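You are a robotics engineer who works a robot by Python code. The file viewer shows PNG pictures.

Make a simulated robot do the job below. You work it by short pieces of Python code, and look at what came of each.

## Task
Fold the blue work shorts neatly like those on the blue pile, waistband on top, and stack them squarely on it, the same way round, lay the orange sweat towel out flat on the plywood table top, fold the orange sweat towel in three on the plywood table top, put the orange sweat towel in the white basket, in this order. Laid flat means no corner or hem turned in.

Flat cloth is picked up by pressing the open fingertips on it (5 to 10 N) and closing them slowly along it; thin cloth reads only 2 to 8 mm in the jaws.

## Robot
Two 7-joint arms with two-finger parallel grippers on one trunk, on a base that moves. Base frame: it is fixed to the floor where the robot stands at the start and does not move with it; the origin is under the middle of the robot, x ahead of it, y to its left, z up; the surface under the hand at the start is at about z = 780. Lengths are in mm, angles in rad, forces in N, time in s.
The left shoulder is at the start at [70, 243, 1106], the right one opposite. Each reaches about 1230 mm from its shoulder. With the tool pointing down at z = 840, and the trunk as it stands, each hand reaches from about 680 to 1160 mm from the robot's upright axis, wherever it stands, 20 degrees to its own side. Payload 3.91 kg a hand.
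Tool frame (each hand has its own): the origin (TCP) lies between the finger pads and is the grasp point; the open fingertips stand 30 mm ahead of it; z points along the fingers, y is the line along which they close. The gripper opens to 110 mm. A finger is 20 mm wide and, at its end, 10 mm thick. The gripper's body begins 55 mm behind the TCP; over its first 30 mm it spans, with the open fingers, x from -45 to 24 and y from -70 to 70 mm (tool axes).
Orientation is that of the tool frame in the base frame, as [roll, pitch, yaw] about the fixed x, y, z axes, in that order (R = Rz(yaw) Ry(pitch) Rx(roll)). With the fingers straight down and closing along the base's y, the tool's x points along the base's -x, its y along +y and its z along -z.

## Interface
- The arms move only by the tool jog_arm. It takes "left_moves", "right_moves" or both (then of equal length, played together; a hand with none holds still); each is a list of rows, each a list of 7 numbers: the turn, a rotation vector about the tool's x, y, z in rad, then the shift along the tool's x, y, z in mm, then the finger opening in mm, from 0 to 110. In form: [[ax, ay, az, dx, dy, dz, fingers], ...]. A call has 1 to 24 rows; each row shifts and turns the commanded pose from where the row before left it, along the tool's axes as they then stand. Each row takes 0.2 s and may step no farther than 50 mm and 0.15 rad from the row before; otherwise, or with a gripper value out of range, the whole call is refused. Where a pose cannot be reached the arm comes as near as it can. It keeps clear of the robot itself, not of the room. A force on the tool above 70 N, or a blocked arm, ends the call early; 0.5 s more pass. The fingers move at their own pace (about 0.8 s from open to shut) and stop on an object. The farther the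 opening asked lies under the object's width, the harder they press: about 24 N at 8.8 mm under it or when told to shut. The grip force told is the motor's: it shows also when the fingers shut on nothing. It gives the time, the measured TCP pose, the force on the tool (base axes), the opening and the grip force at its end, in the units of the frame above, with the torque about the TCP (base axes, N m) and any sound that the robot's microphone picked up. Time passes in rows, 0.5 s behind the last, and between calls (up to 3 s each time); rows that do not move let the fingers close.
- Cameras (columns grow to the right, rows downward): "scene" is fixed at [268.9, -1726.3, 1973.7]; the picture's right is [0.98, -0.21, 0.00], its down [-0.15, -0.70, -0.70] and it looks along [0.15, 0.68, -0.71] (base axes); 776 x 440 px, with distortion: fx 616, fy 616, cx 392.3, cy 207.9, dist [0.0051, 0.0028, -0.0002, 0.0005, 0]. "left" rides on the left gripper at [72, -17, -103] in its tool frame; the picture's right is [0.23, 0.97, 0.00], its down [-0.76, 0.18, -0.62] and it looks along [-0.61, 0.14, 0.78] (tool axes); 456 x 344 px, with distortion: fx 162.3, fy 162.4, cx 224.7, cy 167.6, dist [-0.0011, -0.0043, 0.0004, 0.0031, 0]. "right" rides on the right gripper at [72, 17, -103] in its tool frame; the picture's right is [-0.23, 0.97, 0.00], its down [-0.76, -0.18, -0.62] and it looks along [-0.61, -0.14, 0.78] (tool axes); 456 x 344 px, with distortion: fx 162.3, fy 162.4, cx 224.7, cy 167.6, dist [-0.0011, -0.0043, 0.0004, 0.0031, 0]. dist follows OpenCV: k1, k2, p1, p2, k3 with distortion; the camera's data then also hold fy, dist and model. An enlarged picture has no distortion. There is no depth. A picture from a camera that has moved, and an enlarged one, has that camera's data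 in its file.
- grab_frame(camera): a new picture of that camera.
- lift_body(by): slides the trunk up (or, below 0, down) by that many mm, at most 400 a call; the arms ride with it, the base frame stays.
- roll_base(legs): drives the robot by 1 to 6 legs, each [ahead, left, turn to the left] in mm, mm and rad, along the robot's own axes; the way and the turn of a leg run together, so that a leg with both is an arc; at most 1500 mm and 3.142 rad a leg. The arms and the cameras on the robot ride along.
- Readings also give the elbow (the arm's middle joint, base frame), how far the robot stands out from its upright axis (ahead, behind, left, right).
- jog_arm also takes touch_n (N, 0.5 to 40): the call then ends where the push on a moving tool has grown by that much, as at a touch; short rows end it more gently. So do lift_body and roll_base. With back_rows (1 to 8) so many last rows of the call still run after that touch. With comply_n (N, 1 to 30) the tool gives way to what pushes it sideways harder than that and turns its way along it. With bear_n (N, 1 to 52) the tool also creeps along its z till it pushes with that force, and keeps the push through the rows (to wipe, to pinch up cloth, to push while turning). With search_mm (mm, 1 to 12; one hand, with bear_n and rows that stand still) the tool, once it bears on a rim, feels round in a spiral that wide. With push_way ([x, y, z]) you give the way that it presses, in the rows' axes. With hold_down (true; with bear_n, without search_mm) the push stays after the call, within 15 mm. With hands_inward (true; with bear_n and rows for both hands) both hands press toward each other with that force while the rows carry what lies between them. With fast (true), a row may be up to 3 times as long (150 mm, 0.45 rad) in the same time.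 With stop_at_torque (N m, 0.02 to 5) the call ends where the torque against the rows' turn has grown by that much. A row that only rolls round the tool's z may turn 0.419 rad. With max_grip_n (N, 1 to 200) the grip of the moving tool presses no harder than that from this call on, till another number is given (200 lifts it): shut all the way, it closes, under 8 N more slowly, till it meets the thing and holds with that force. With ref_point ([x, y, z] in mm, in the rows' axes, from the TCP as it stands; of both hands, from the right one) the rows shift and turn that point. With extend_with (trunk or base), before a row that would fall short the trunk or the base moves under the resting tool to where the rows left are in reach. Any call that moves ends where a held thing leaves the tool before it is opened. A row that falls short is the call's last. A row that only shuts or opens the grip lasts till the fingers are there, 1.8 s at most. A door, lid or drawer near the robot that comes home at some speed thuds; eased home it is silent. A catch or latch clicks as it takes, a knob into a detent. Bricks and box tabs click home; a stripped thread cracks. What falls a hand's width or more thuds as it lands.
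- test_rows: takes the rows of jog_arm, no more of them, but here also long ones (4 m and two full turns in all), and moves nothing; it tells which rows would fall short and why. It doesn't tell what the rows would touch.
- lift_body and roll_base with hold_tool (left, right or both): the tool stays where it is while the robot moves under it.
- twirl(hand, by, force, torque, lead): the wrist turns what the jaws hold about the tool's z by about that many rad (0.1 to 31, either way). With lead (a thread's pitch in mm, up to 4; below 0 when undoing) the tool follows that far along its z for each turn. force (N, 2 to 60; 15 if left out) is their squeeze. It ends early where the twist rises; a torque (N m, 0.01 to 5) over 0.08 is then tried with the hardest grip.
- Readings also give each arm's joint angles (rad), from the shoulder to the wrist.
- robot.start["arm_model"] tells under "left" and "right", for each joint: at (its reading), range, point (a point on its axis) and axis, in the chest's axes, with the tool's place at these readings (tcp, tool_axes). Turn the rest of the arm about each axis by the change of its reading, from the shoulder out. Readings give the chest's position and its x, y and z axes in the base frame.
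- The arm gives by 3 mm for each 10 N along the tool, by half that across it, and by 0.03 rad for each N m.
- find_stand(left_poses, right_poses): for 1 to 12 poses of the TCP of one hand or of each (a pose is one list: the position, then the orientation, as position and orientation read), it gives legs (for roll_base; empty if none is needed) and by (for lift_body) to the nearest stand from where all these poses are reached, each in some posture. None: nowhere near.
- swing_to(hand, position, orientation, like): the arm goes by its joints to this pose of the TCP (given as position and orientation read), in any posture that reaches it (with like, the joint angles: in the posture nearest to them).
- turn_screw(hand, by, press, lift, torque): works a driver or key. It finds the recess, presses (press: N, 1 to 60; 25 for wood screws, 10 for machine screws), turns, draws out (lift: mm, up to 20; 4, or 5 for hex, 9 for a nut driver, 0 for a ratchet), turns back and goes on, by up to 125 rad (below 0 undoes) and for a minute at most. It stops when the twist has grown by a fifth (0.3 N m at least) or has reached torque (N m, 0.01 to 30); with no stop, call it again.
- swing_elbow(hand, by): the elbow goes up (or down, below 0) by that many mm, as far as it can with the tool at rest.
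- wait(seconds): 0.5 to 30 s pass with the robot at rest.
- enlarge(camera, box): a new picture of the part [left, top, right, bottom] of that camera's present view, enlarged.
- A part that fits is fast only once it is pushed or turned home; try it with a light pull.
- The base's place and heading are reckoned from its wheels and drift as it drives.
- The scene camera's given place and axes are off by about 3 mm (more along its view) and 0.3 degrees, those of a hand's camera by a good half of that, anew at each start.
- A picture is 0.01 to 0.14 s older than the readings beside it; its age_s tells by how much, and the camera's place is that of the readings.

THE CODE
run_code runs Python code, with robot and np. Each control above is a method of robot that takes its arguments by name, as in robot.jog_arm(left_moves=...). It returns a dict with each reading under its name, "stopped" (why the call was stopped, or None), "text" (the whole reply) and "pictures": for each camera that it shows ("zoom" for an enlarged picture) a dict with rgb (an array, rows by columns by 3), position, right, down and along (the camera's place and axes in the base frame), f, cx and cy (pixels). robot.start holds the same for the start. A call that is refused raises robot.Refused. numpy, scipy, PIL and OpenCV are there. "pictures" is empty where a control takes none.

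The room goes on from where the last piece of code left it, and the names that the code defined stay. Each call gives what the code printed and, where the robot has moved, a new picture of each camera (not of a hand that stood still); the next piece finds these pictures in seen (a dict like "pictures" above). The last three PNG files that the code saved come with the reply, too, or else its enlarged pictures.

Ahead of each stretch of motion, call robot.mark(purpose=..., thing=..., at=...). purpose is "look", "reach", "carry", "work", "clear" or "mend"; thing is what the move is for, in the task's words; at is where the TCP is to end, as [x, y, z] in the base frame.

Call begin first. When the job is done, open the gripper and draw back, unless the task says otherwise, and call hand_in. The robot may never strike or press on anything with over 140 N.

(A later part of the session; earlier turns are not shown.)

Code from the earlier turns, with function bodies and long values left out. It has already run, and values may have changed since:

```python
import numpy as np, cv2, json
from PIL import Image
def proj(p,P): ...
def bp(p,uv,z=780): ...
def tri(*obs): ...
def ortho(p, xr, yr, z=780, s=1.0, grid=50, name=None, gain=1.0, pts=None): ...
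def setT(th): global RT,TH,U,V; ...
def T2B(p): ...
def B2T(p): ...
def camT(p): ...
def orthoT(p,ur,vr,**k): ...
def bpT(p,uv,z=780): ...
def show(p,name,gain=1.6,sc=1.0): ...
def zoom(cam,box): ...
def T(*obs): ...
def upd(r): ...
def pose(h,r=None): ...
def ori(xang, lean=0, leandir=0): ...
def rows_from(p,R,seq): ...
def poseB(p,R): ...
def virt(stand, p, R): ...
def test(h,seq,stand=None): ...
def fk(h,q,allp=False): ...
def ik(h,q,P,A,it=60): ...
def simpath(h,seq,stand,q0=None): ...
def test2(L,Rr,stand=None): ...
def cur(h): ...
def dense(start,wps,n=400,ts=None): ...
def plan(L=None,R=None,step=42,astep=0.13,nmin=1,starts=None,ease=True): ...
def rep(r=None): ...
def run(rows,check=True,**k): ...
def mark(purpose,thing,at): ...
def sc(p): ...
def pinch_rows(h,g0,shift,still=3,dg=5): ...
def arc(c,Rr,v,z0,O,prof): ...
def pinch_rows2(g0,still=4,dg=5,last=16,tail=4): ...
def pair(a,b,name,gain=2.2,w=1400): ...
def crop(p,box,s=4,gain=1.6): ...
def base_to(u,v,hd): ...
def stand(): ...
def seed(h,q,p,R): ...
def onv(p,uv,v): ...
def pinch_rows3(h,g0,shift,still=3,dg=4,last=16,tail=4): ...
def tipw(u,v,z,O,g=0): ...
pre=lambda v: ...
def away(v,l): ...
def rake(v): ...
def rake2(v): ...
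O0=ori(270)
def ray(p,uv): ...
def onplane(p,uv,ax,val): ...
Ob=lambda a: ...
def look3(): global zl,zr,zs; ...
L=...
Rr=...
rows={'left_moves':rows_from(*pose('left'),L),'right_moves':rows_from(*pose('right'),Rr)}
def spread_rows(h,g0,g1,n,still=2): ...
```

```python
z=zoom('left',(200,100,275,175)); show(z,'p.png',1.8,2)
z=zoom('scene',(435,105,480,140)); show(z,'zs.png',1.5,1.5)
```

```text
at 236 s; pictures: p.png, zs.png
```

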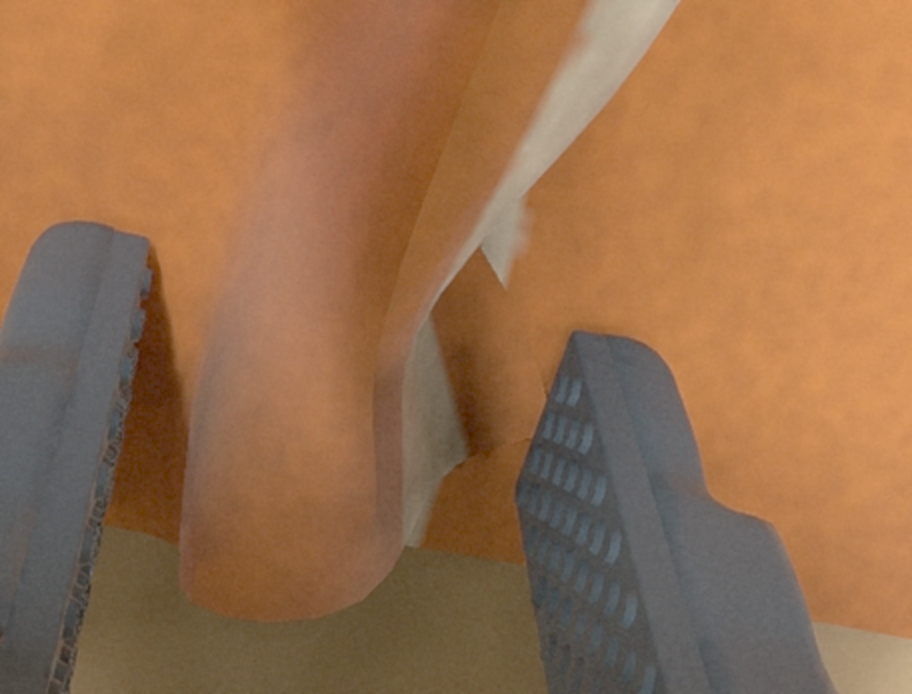

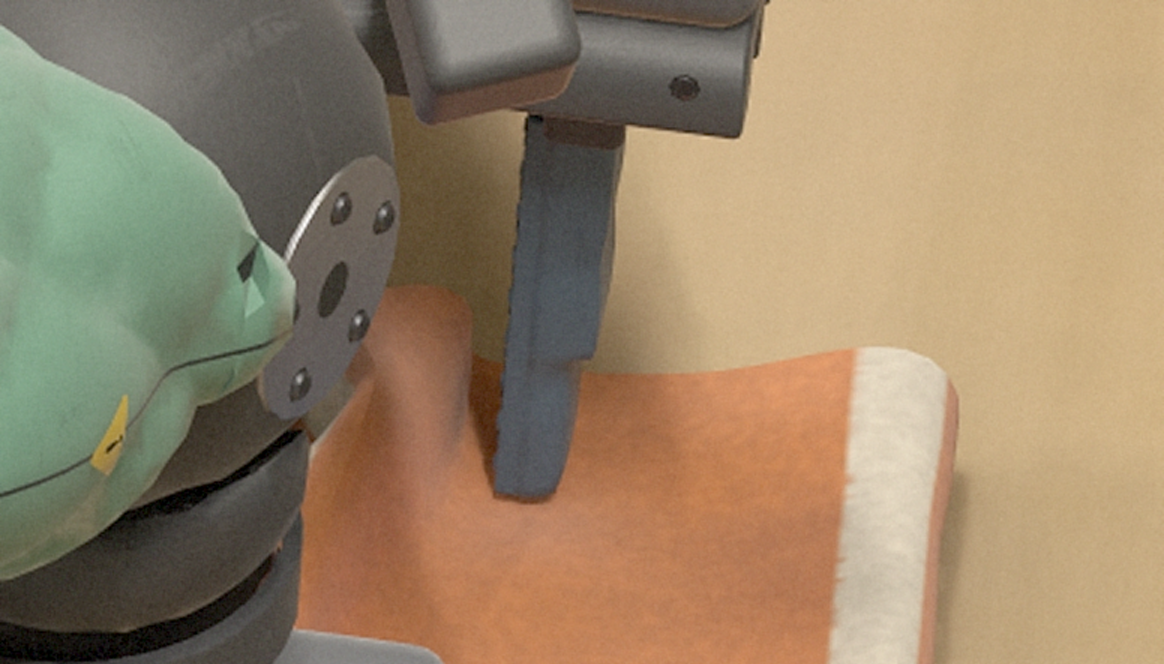

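```python
z=zoom('left',(200,100,275,175))
for nm,uv in [('selv',(530,440)),('bnd1',(470,455)),('bnd2',(432,318)),('e1',(505,290)),('e2',(548,400)),('e0',(482,248)),('botselv',(470,555))]:
    print(nm,bpT(z,np.array(uv)/2,788).round(1))
```

```text
selv [768.9  47.  788. ]
bnd1 [774.5  50.2 788. ]
bnd2 [782.6  35.8 788. ]
e1 [776.4  31.3 788. ]
e2 [768.5  42.  788. ]
e0 [779.8  27.6 788. ]
botselv [770.9  62.6 788. ]
at 236 s; pictures: 451_zoom.png
```

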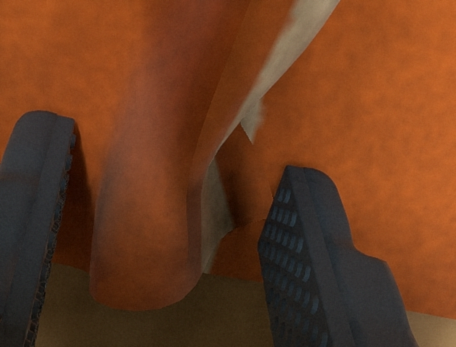

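```python
L=[tipw(791,43,797,O0,40),tipw(797,42,797,O0,27),tipw(797.5,42,795,O0,27),tipw(797.5,42,788.5,O0,27)]
mark('mend','orange sweat towel',L[-1][0])
r=run({'left_moves':rows_from(*pose('left'),L)})
r=run({'left_moves':spread_rows('left',27,59,5,still=3)},check=False,bear_n=4)
look3()
```

```text
stopped: None  t= 236.8
left [797.7  42.1 818.5] z [ 0.  0. -1.] xang -90 F [-0.7  0.7  2.3] g 27.4 0.1 q [ 1.26  0.79 -1.69  1.74 -1.86  1.28 -0.5 ]
right [ 769.4 -191.9  817.8] z [-0. -0. -1.] xang -90 F [0.5 0.3 1.5] g 38.0 0.1 q [ 1.3   0.48 -1.74  1.68  1.28 -1.3  -0.37]
stopped: None  t= 238.9
left [781.4  41.7 817.4] z [ 0.01  0.   -1.  ] xang -90 F [0.9 0.6 2.7] g 58.9 0.9 q [ 1.25  0.81 -1.69  1.78 -1.88  1.28 -0.47]
right [ 769.4 -192.   817.7] z [-0. -0. -1.] xang -90 F [0.2 0.5 1.6] g 38.0 0.0 q [ 1.3   0.48 -1.74  1.68  1.28 -1.3  -0.38]
at 239 s; pictures: scene, left, p.png, o.png
```

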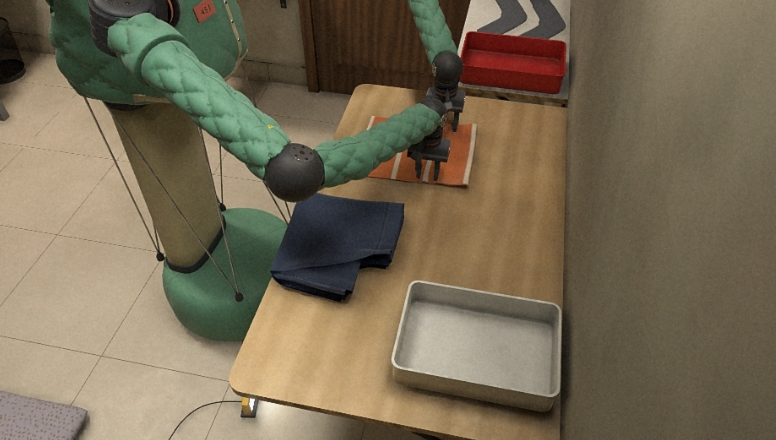

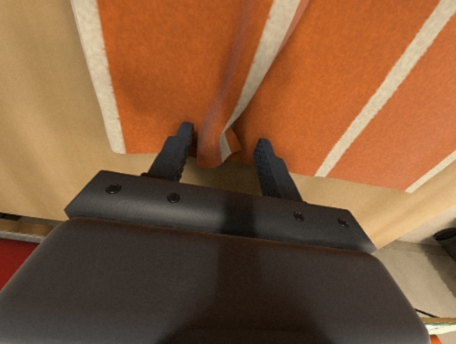

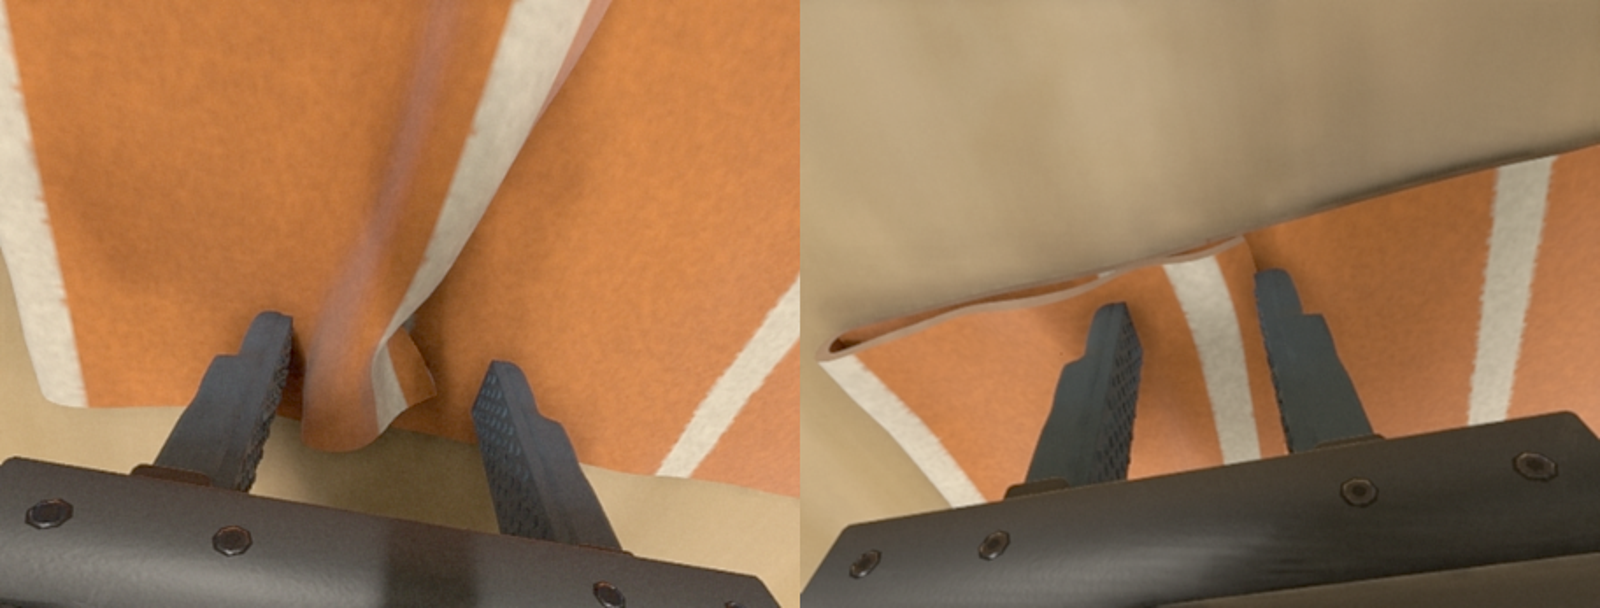

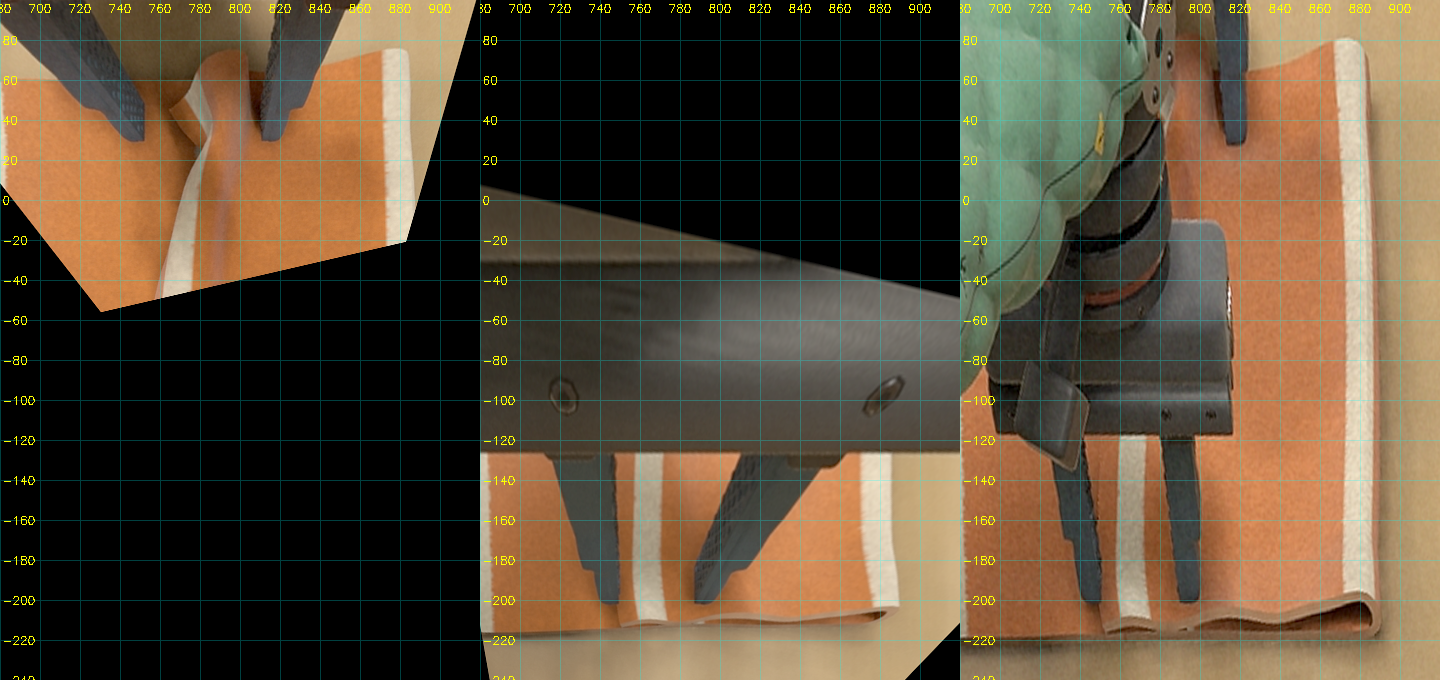

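```python
L=[tipw(779,42,791,O0,59),tipw(755,42,791,O0,59),tipw(728,43,792,O0,59),tipw(700,43,812,O0,50)]
Rr=[tipw(769,-192,794,O0,38),tipw(752,-193,803,O0,38),tipw(728,-194,810,O0,38),tipw(700,-195,818,O0,36)]
mark('mend','orange sweat towel',L[-1][0])
rows=plan(L,Rr,step=12)
print(len(rows['left_moves']))
r=run(rows)
look3()
zs=zoom('scene',(345,100,485,200)); show(zs,'zs.png',1.3,1.5)
```

```text
9
stopped: None  t= 241.2
left [700.1  43.5 841. ] z [-0.01 -0.   -1.  ] xang -90 F [-0.1  0.3  0. ] g 47.7 0.0 q [ 1.25  0.89 -1.69  1.99 -1.92  1.32 -0.35]
right [ 699.4 -194.5  846.9] z [-0. -0. -1.] xang -90 F [-0.1  0.2  0.5] g 38.0 0.0 q [ 1.31  0.55 -1.75  1.87  1.25 -1.34 -0.25]
at 241 s; pictures: scene, right, left, p.png, o.png, zs.png
```

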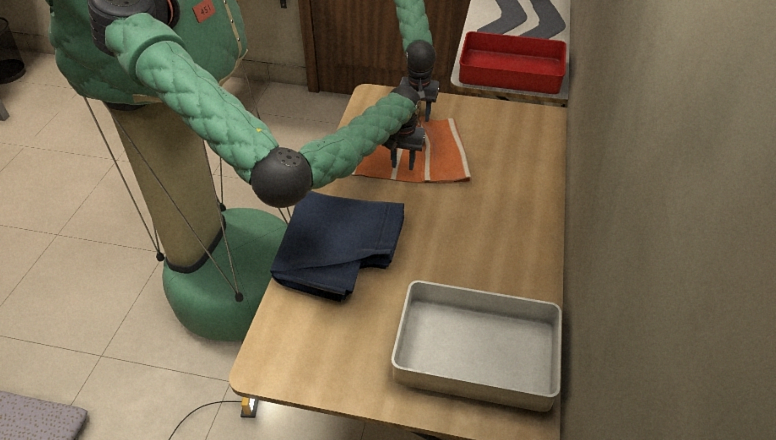

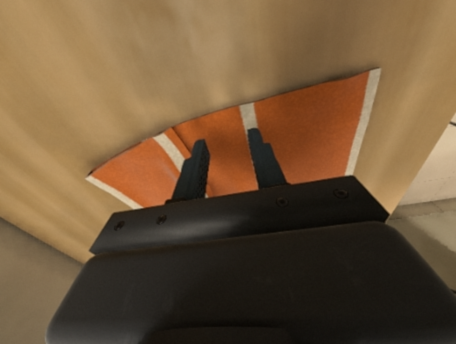

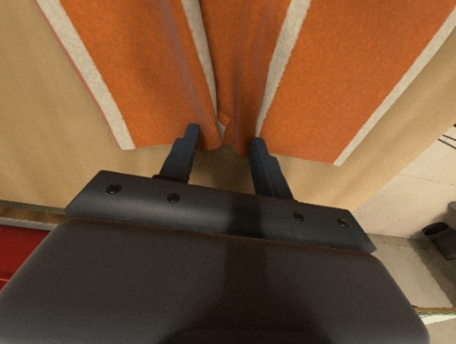

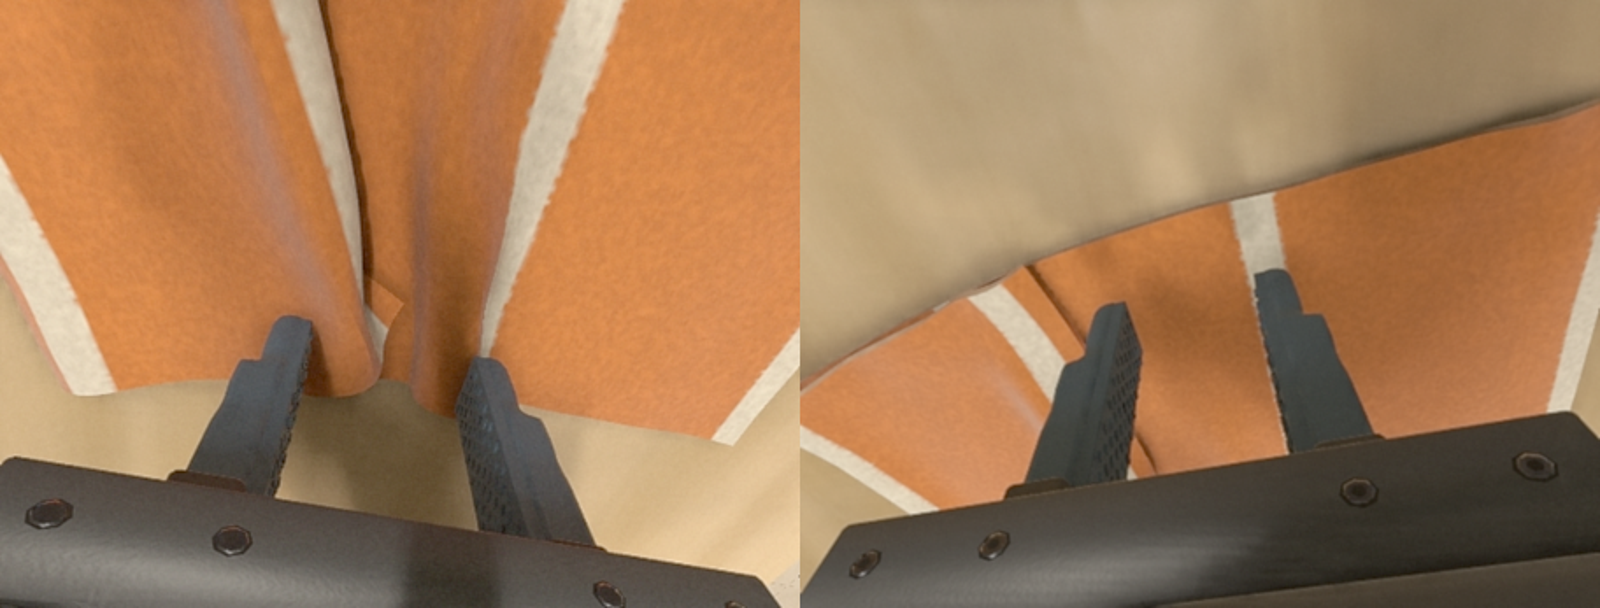

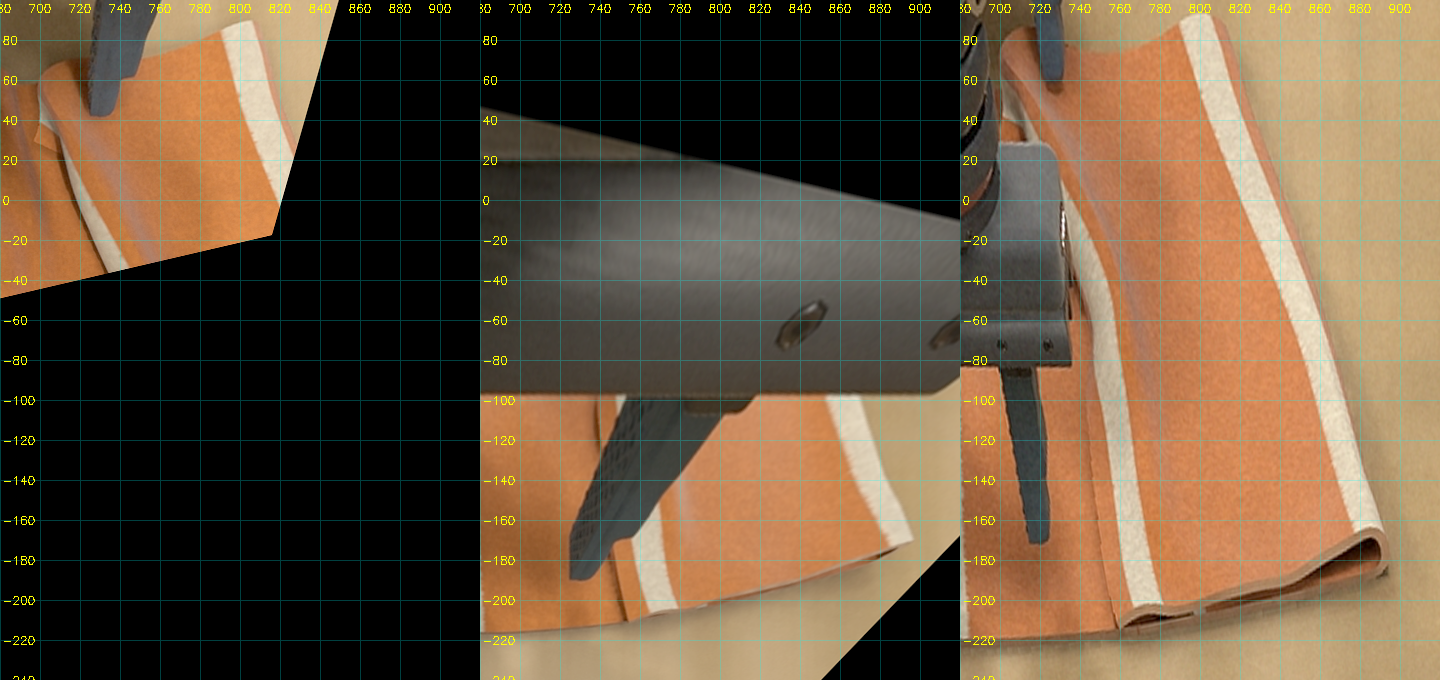

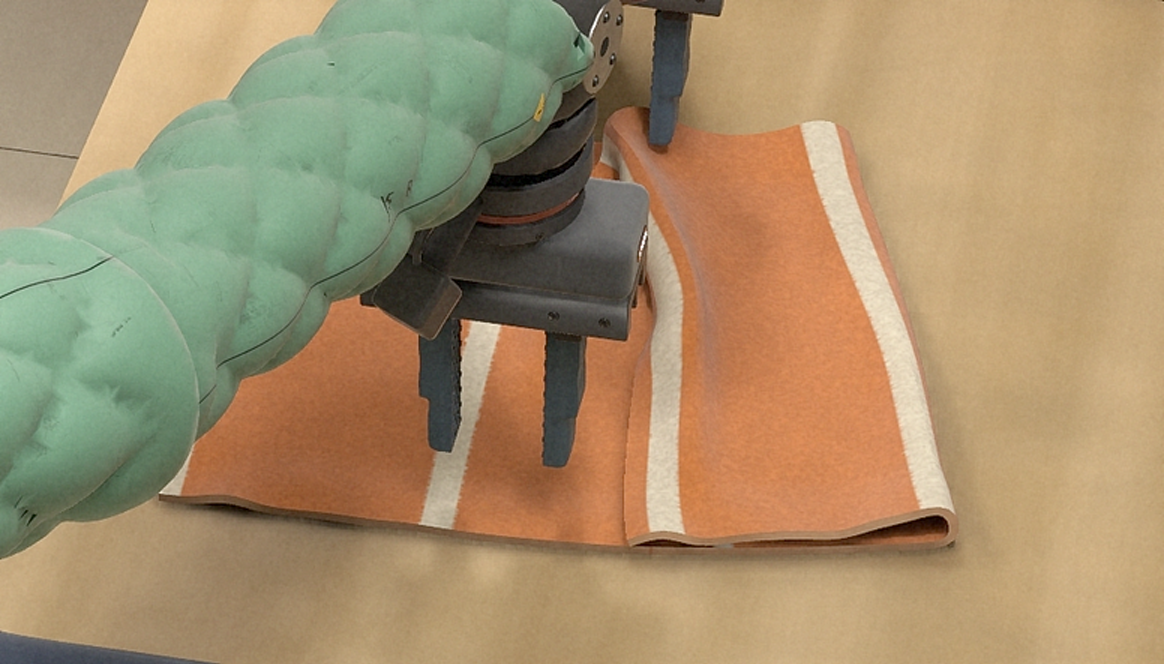

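```python
L=[tipw(730,48,826,O0,30),tipw(782,55,815,O0,13),tipw(789,56,791,O0,13)]
Rr=[tipw(770,-182,826,O0,25),tipw(852,-164,816,O0,13),tipw(860,-162,791,O0,13)]
mark('mend','orange sweat towel',L[-1][0])
r=run(plan(L,Rr,step=26))
def slide_rows(h,d,n,g,still=2):
    p,R,_=cur(h); w=np.ones(n); w[0]=w[-1]=0.6; w/=w.sum()
    return [[0,0,0,0,0,0,float(g)]]*still+[[0,0,0,*map(float,R.T@(np.array(d,float)*k)),float(g)] for k in w]
mark('mend','orange sweat towel',L[-1][0]+[70,-11,0])
r=run({'left_moves':slide_rows('left',(70,-11,0),7,13),'right_moves':slide_rows('right',(-3,-25,0),7,13)},check=True,bear_n=3)
zs=zoom('scene',(345,100,495,200)); show(zs,'zs.png',1.3,1.5)
a=orthoT(zoom('left',(130,0,456,240)),(520,920),(-240,100),z=785,s=2,grid=20,gain=1.5); b=orthoT(zoom('right',(130,0,456,240)),(520,920),(-240,100),z=785,s=2,grid=20,gain=1.5)
Image.fromarray(np.hstack([a,b])).save('o.png')
```

```text
stopped: None  t= 243.6
left [788.8  56.  821.7] z [ 0.  0. -1.] xang -90 F [0.2 0.4 0. ] g 12.8 0.0 q [ 1.26  0.82 -1.68  1.77 -1.87  1.28 -0.49]
right [ 860.2 -163.   821.9] z [ 0.    0.01 -1.  ] xang -90 F [-0.3  0.4  0.7] g 11.9 0.1 q [ 1.31  0.36 -1.7   1.43  1.34 -1.3  -0.52]
stopped: None  t= 245.8
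left [858.4  44.9 818.6] z [ 0.  0. -1.] xang -90 F [-1.4 -0.2  2.7] g 12.8 0.0 q [ 1.26  0.73 -1.65  1.59 -1.82  1.29 -0.6 ]
right [ 857.2 -187.6  817.6] z [ 0.    0.01 -1.  ] xang -90 F [-0.2  1.5  2.3] g 11.9 0.0 q [ 1.3   0.4  -1.7   1.45  1.34 -1.3  -0.54]
at 246 s; pictures: scene, right, left, zs.png, o.png
```

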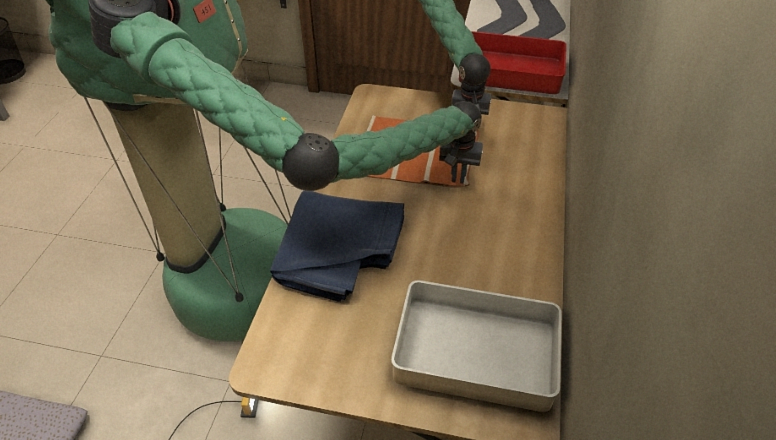

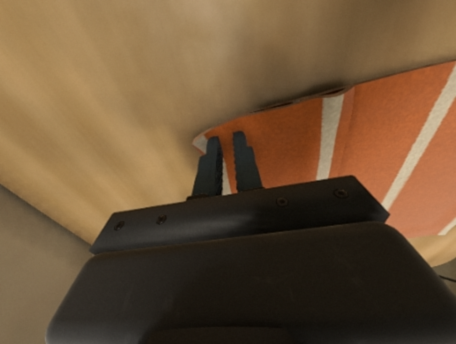

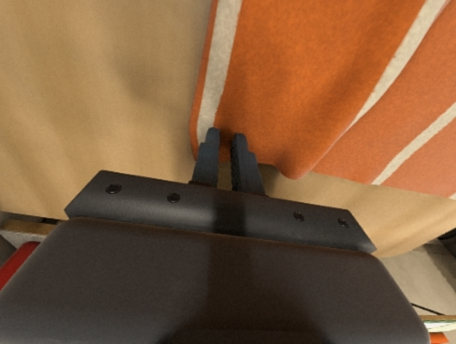

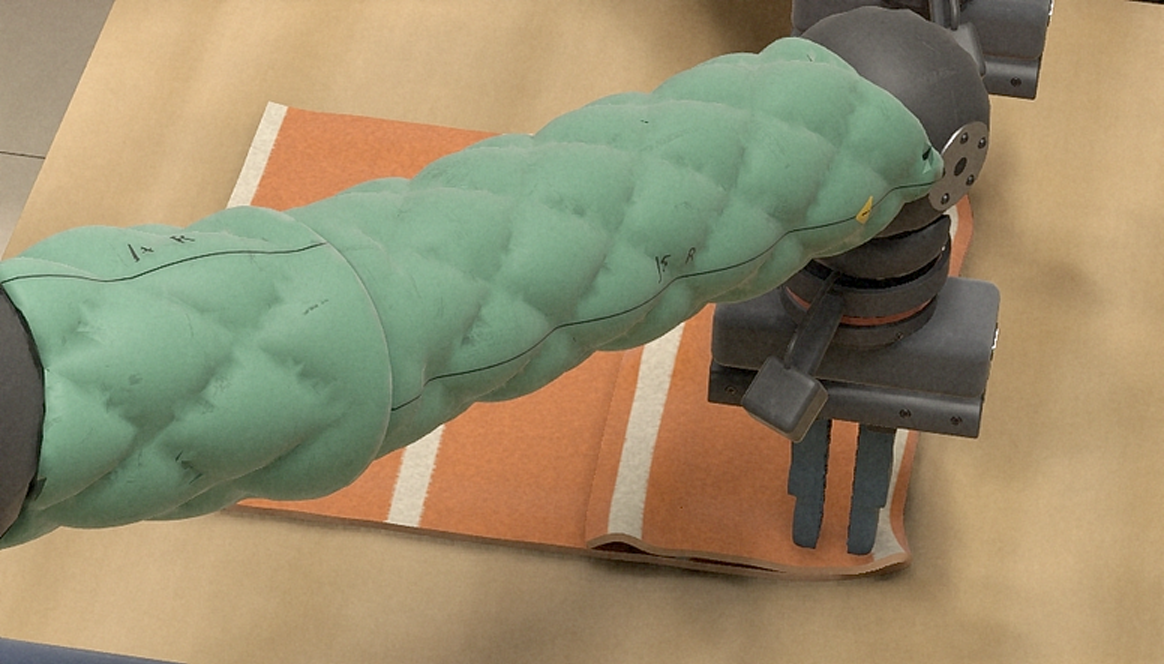

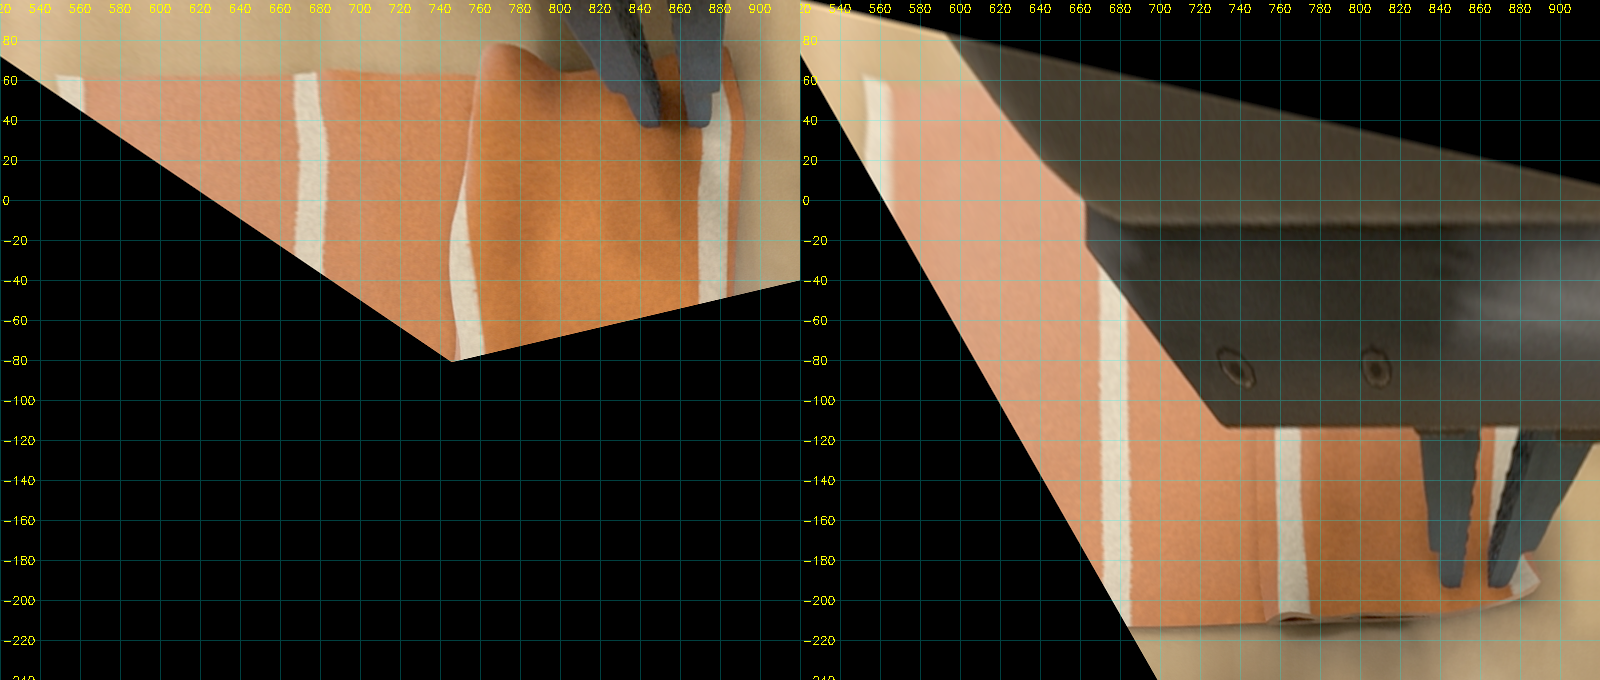

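```python
L=[tipw(856,45,812,O0,16),tipw(790,44,845,O0,24),tipw(630,42,845,O0,32),tipw(577,41,815,O0,32)]
Rr=[tipw(855,-188,812,O0,16),tipw(790,-190,845,O0,24),tipw(630,-194,845,O0,32),tipw(577,-195,815,O0,32)]
mark('reach','orange sweat towel',L[-1][0])
r=run(plan(L,Rr,step=38))
zs=zoom('scene',(345,100,495,200)); show(zs,'zs.png',1.3,1.5)
a=orthoT(zoom('left',(80,0,330,220)),(520,720),(-40,100),z=784,s=4,grid=20,gain=1.5); b=orthoT(zoom('right',(80,0,330,220)),(520,720),(-240,-100),z=784,s=4,grid=20,gain=1.5)
Image.fromarray(np.hstack([a,b])).save('o.png')
orthoT(sc(zs),(500,950),(-260,120),z=786,s=2,grid=50,gain=1.3,name='o2.png');
```

```text
stopped: None  t= 248.3
left [577.7  40.7 843.6] z [ 0.  0. -1.] xang -90 F [0.2 0.4 0.1] g 32.6 0.0 q [ 1.2   0.96 -1.73  2.24 -2.05  1.35 -0.16]
right [ 576.5 -193.8  844.9] z [ 0. -0. -1.] xang -90 F [-0.1  0.2  0.5] g 31.0 0.0 q [ 1.26  0.6  -1.79  2.12  1.13 -1.39 -0.04]
at 248 s; pictures: scene, right, left, zs.png, o.png, o2.png
```

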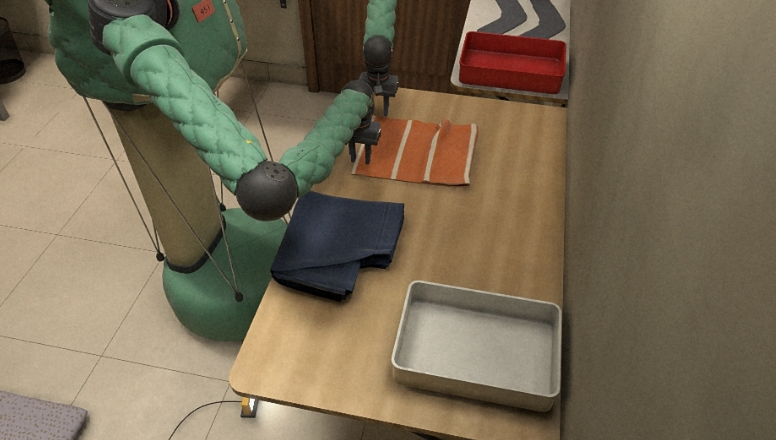

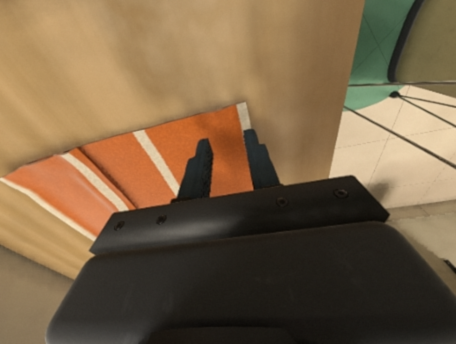

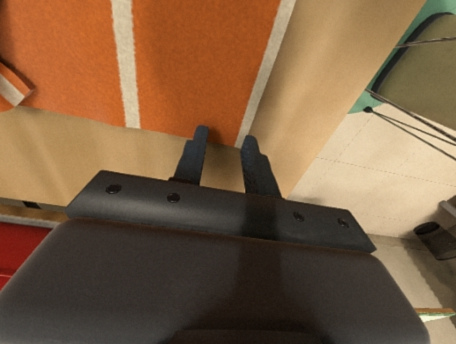

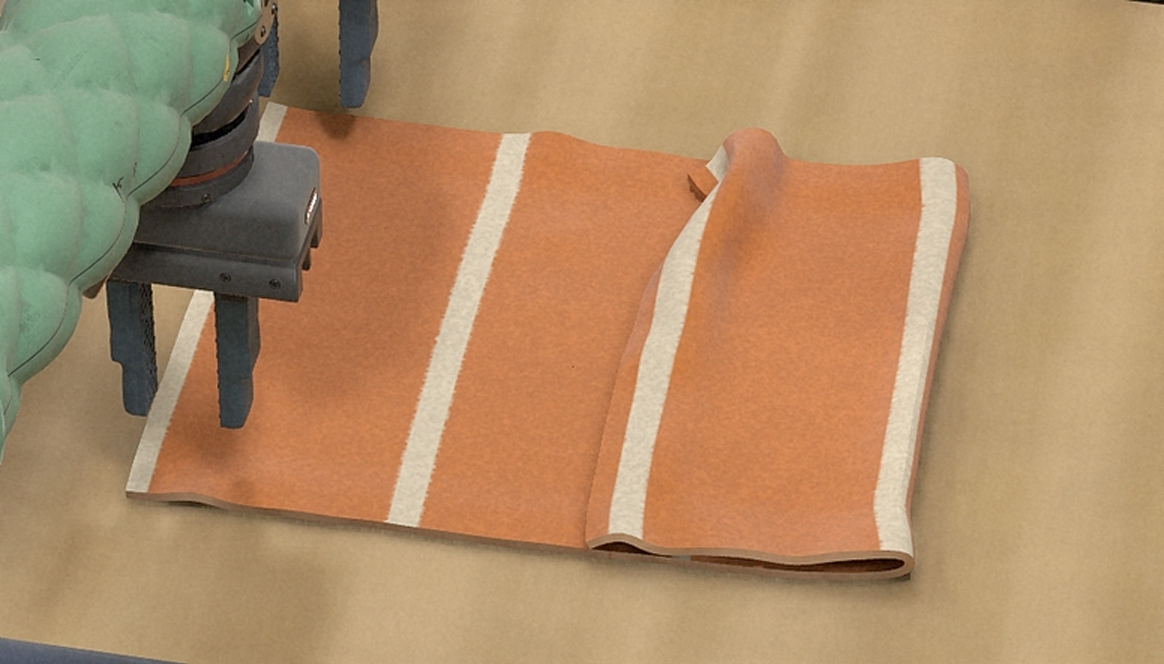

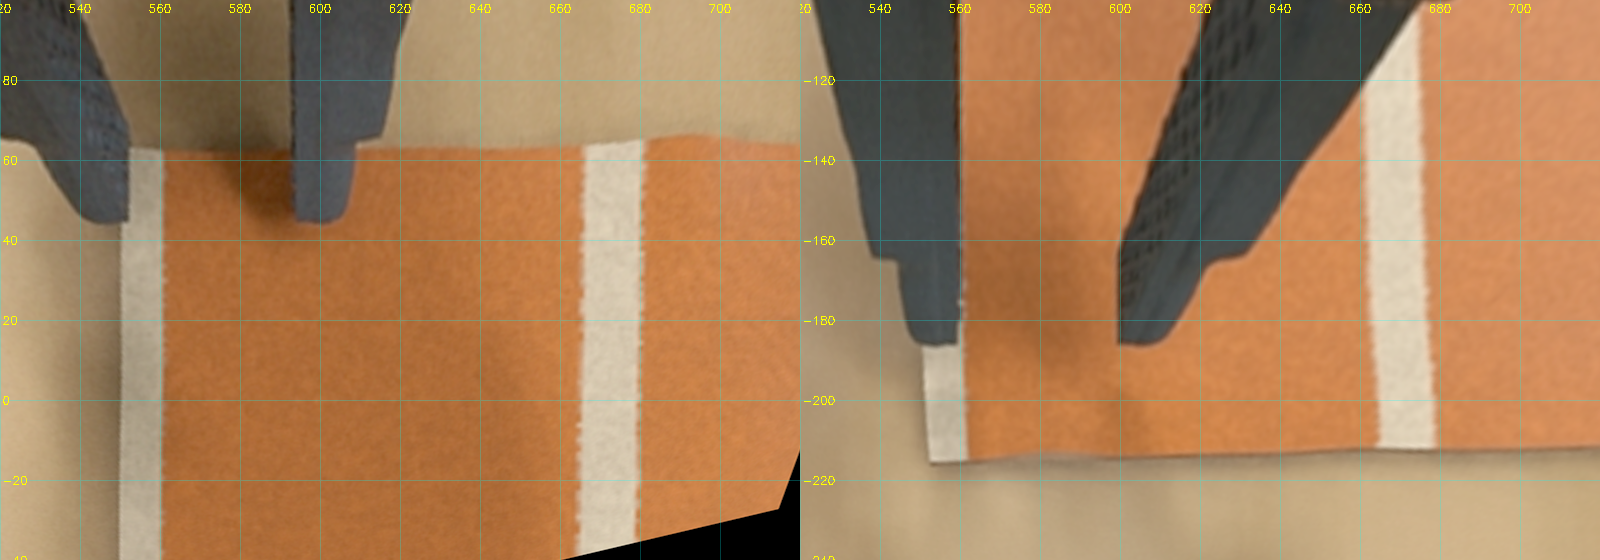

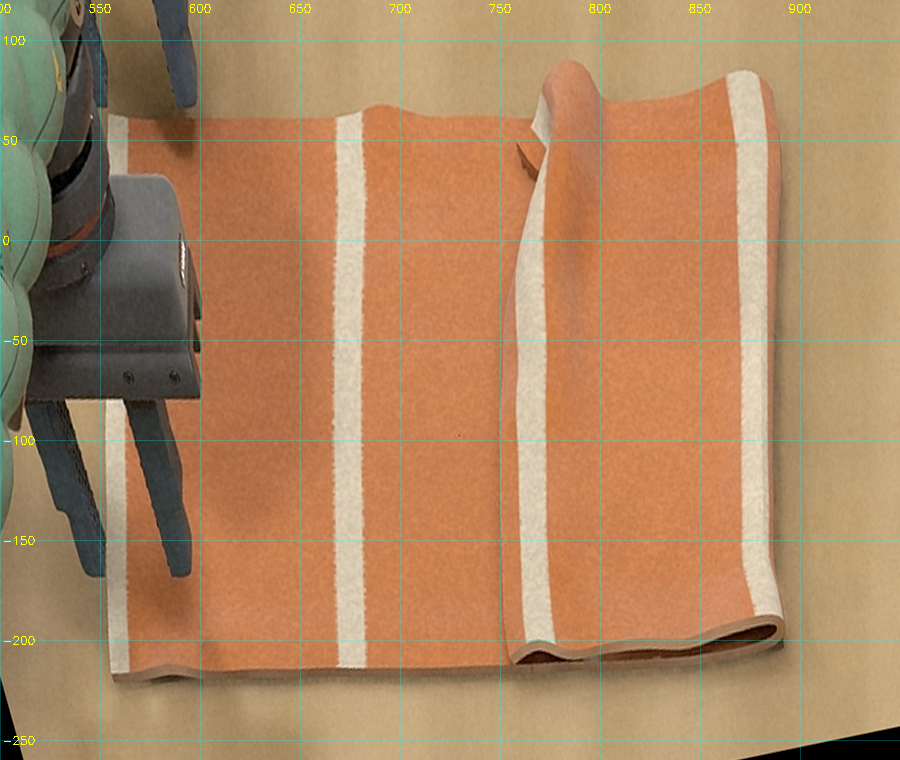

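```python
def flipw(v0,v1,ue):
    return [tipw(600,v0,825,Ob(4)),tipw(650,v0,872,Ob(14)),tipw(725,(v0+v1)/2,892,Ob(28)),tipw(790,v1,866,Ob(41)),tipw(ue,v1,812,Ob(50))]
print(test2(flipw(43,45,834),flipw(-195,-188,830)))
L=[tipw(574.5,43,787,O0,32)]; Rr=[tipw(576,-195,787,O0,32)]
mark('reach','orange sweat towel',L[-1][0])
r=run(plan(L,Rr,step=14))
mark('work','orange sweat towel',L[-1][0]+[10,0,-3])
r=run({'left_moves':pinch_rows3('left',32,(10,0,0),still=4),'right_moves':pinch_rows3('right',32,(10,0,0),still=4)},check=False,bear_n=7)
pair(zoom('left',(150,60,290,200)),zoom('right',(150,70,290,210)),'p.png',gain=1.5,w=1600)
```

```text
every row is in reach
stopped: None  t= 249.2
left [574.5  43.2 817.4] z [-0.   -0.01 -1.  ] xang -90 F [0.1 0.  0.1] g 32.6 0.0 q [ 1.16  0.96 -1.74  2.21 -2.09  1.31 -0.17]
right [ 576.4 -195.   816.8] z [-0.  0. -1.] xang -90 F [-0.2  0.4  0.4] g 31.0 0.2 q [ 1.23  0.6  -1.8   2.09  1.1  -1.36 -0.05]
stopped: None  t= 251.7
left [583.9  42.7 814. ] z [-0.01 -0.01 -1.  ] xang -90 F [-1.5 -1.1  6.3] g 8.6 17.2 q [ 1.16  0.96 -1.74  2.19 -2.08  1.31 -0.18]
right [ 586.1 -194.9  812.8] z [-0.    0.01 -1.  ] xang -90 F [-1.6  0.6  6.1] g 8.8 23.6 q [ 1.23  0.6  -1.8   2.07  1.1  -1.34 -0.08]
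at 252 s; pictures: scene, right, left, p.png
```

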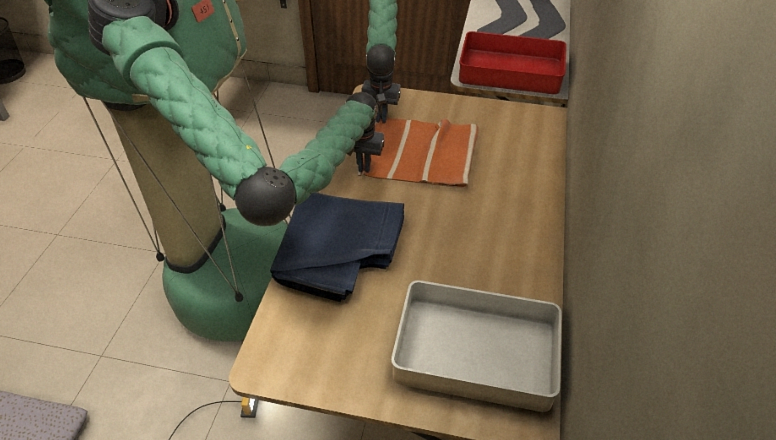

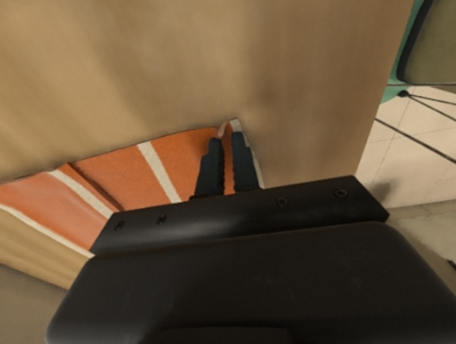

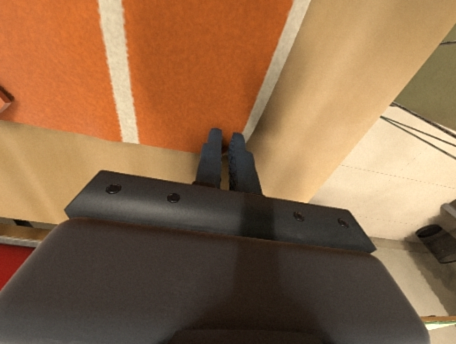

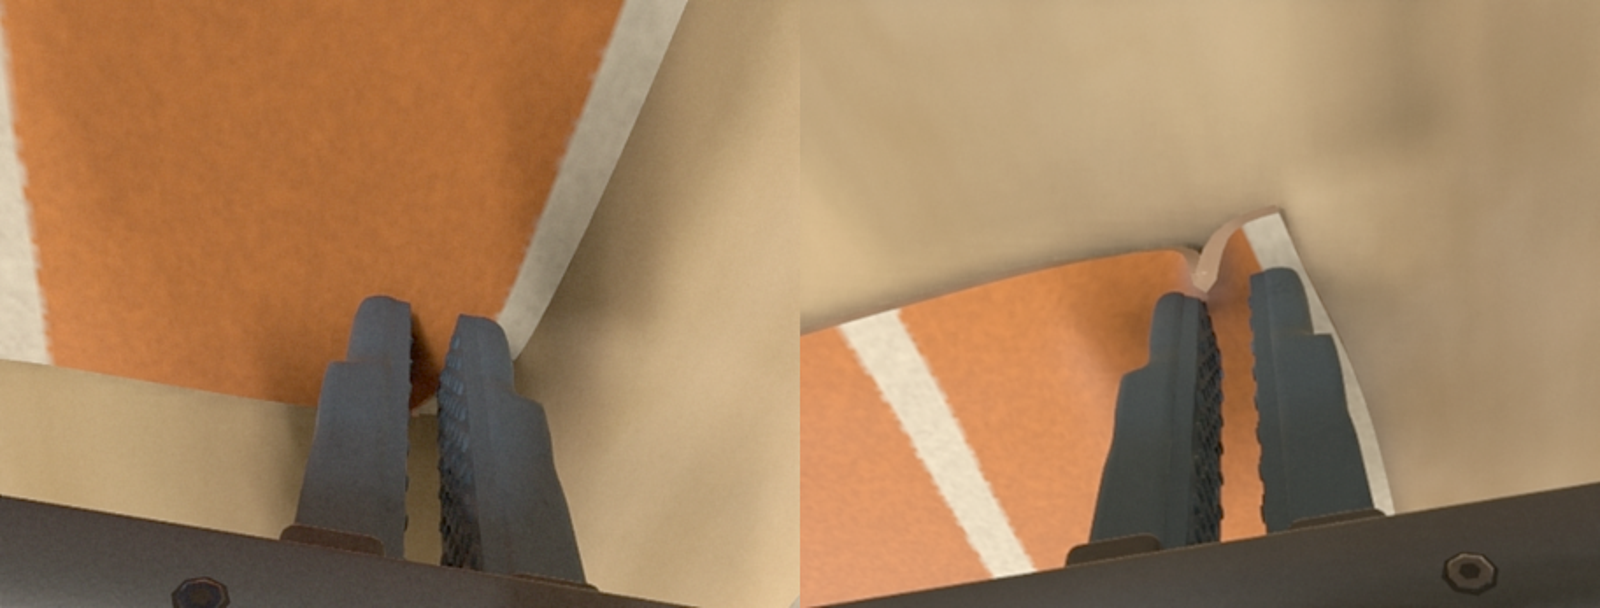

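```python
def lift_first(rows,d=(1.5,1.5,2)):
    return {k:[[0,0,0,0,0,-x,0] for x in d]+v for k,v in rows.items()}
pl,Rl,_=cur('left'); pr,Rrr,_=cur('right')
st={'left':(pl+[0,0,5],Rl,0),'right':(pr+[0,0,5],Rrr,0)}
L=flipw(43,46,834); Rr=flipw(-194,-189,830)
rows=lift_first(plan(L,Rr,step=28,astep=0.1,starts=st))
print(len(rows['left_moves']))
mark('work','orange sweat towel',L[-1][0])
r=run(rows)
zs=zoom('scene',(385,100,515,200)); show(zs,'zs.png',1.3,1.5)
zl=zoom('left',(100,0,380,220)); zr=zoom('right',(100,20,380,240))
pair(zl,zr,'p.png',gain=1.5,w=1600)
a=orthoT(zl,(680,920),(-240,100),z=792,s=2,grid=20,gain=1.5); b=orthoT(zr,(680,920),(-240,100),z=792,s=2,grid=20,gain=1.5); c=orthoT(sc(zs),(680,920),(-240,100),z=790,s=2,grid=20,gain=1.3)
Image.fromarray(np.hstack([a,b,c])).save('o.png')
```

```text
17
stopped: None  t= 256.2
left [858.1  44.6 829. ] z [-0.76  0.   -0.65] xang -90 F [-0.5  0.8 -2.2] g 4.0 5.4 q [ 1.31  0.49 -1.78  1.06 -1.1   1.86 -0.93]
right [ 853.3 -189.8  828.8] z [-0.76  0.   -0.65] xang -90 F [-0.1  0.4  1.2] g 3.2 9.7 q [ 1.25  0.17 -1.66  0.87  1.94 -1.94 -0.87]
at 256 s; pictures: scene, right, left, zs.png, p.png, o.png
```

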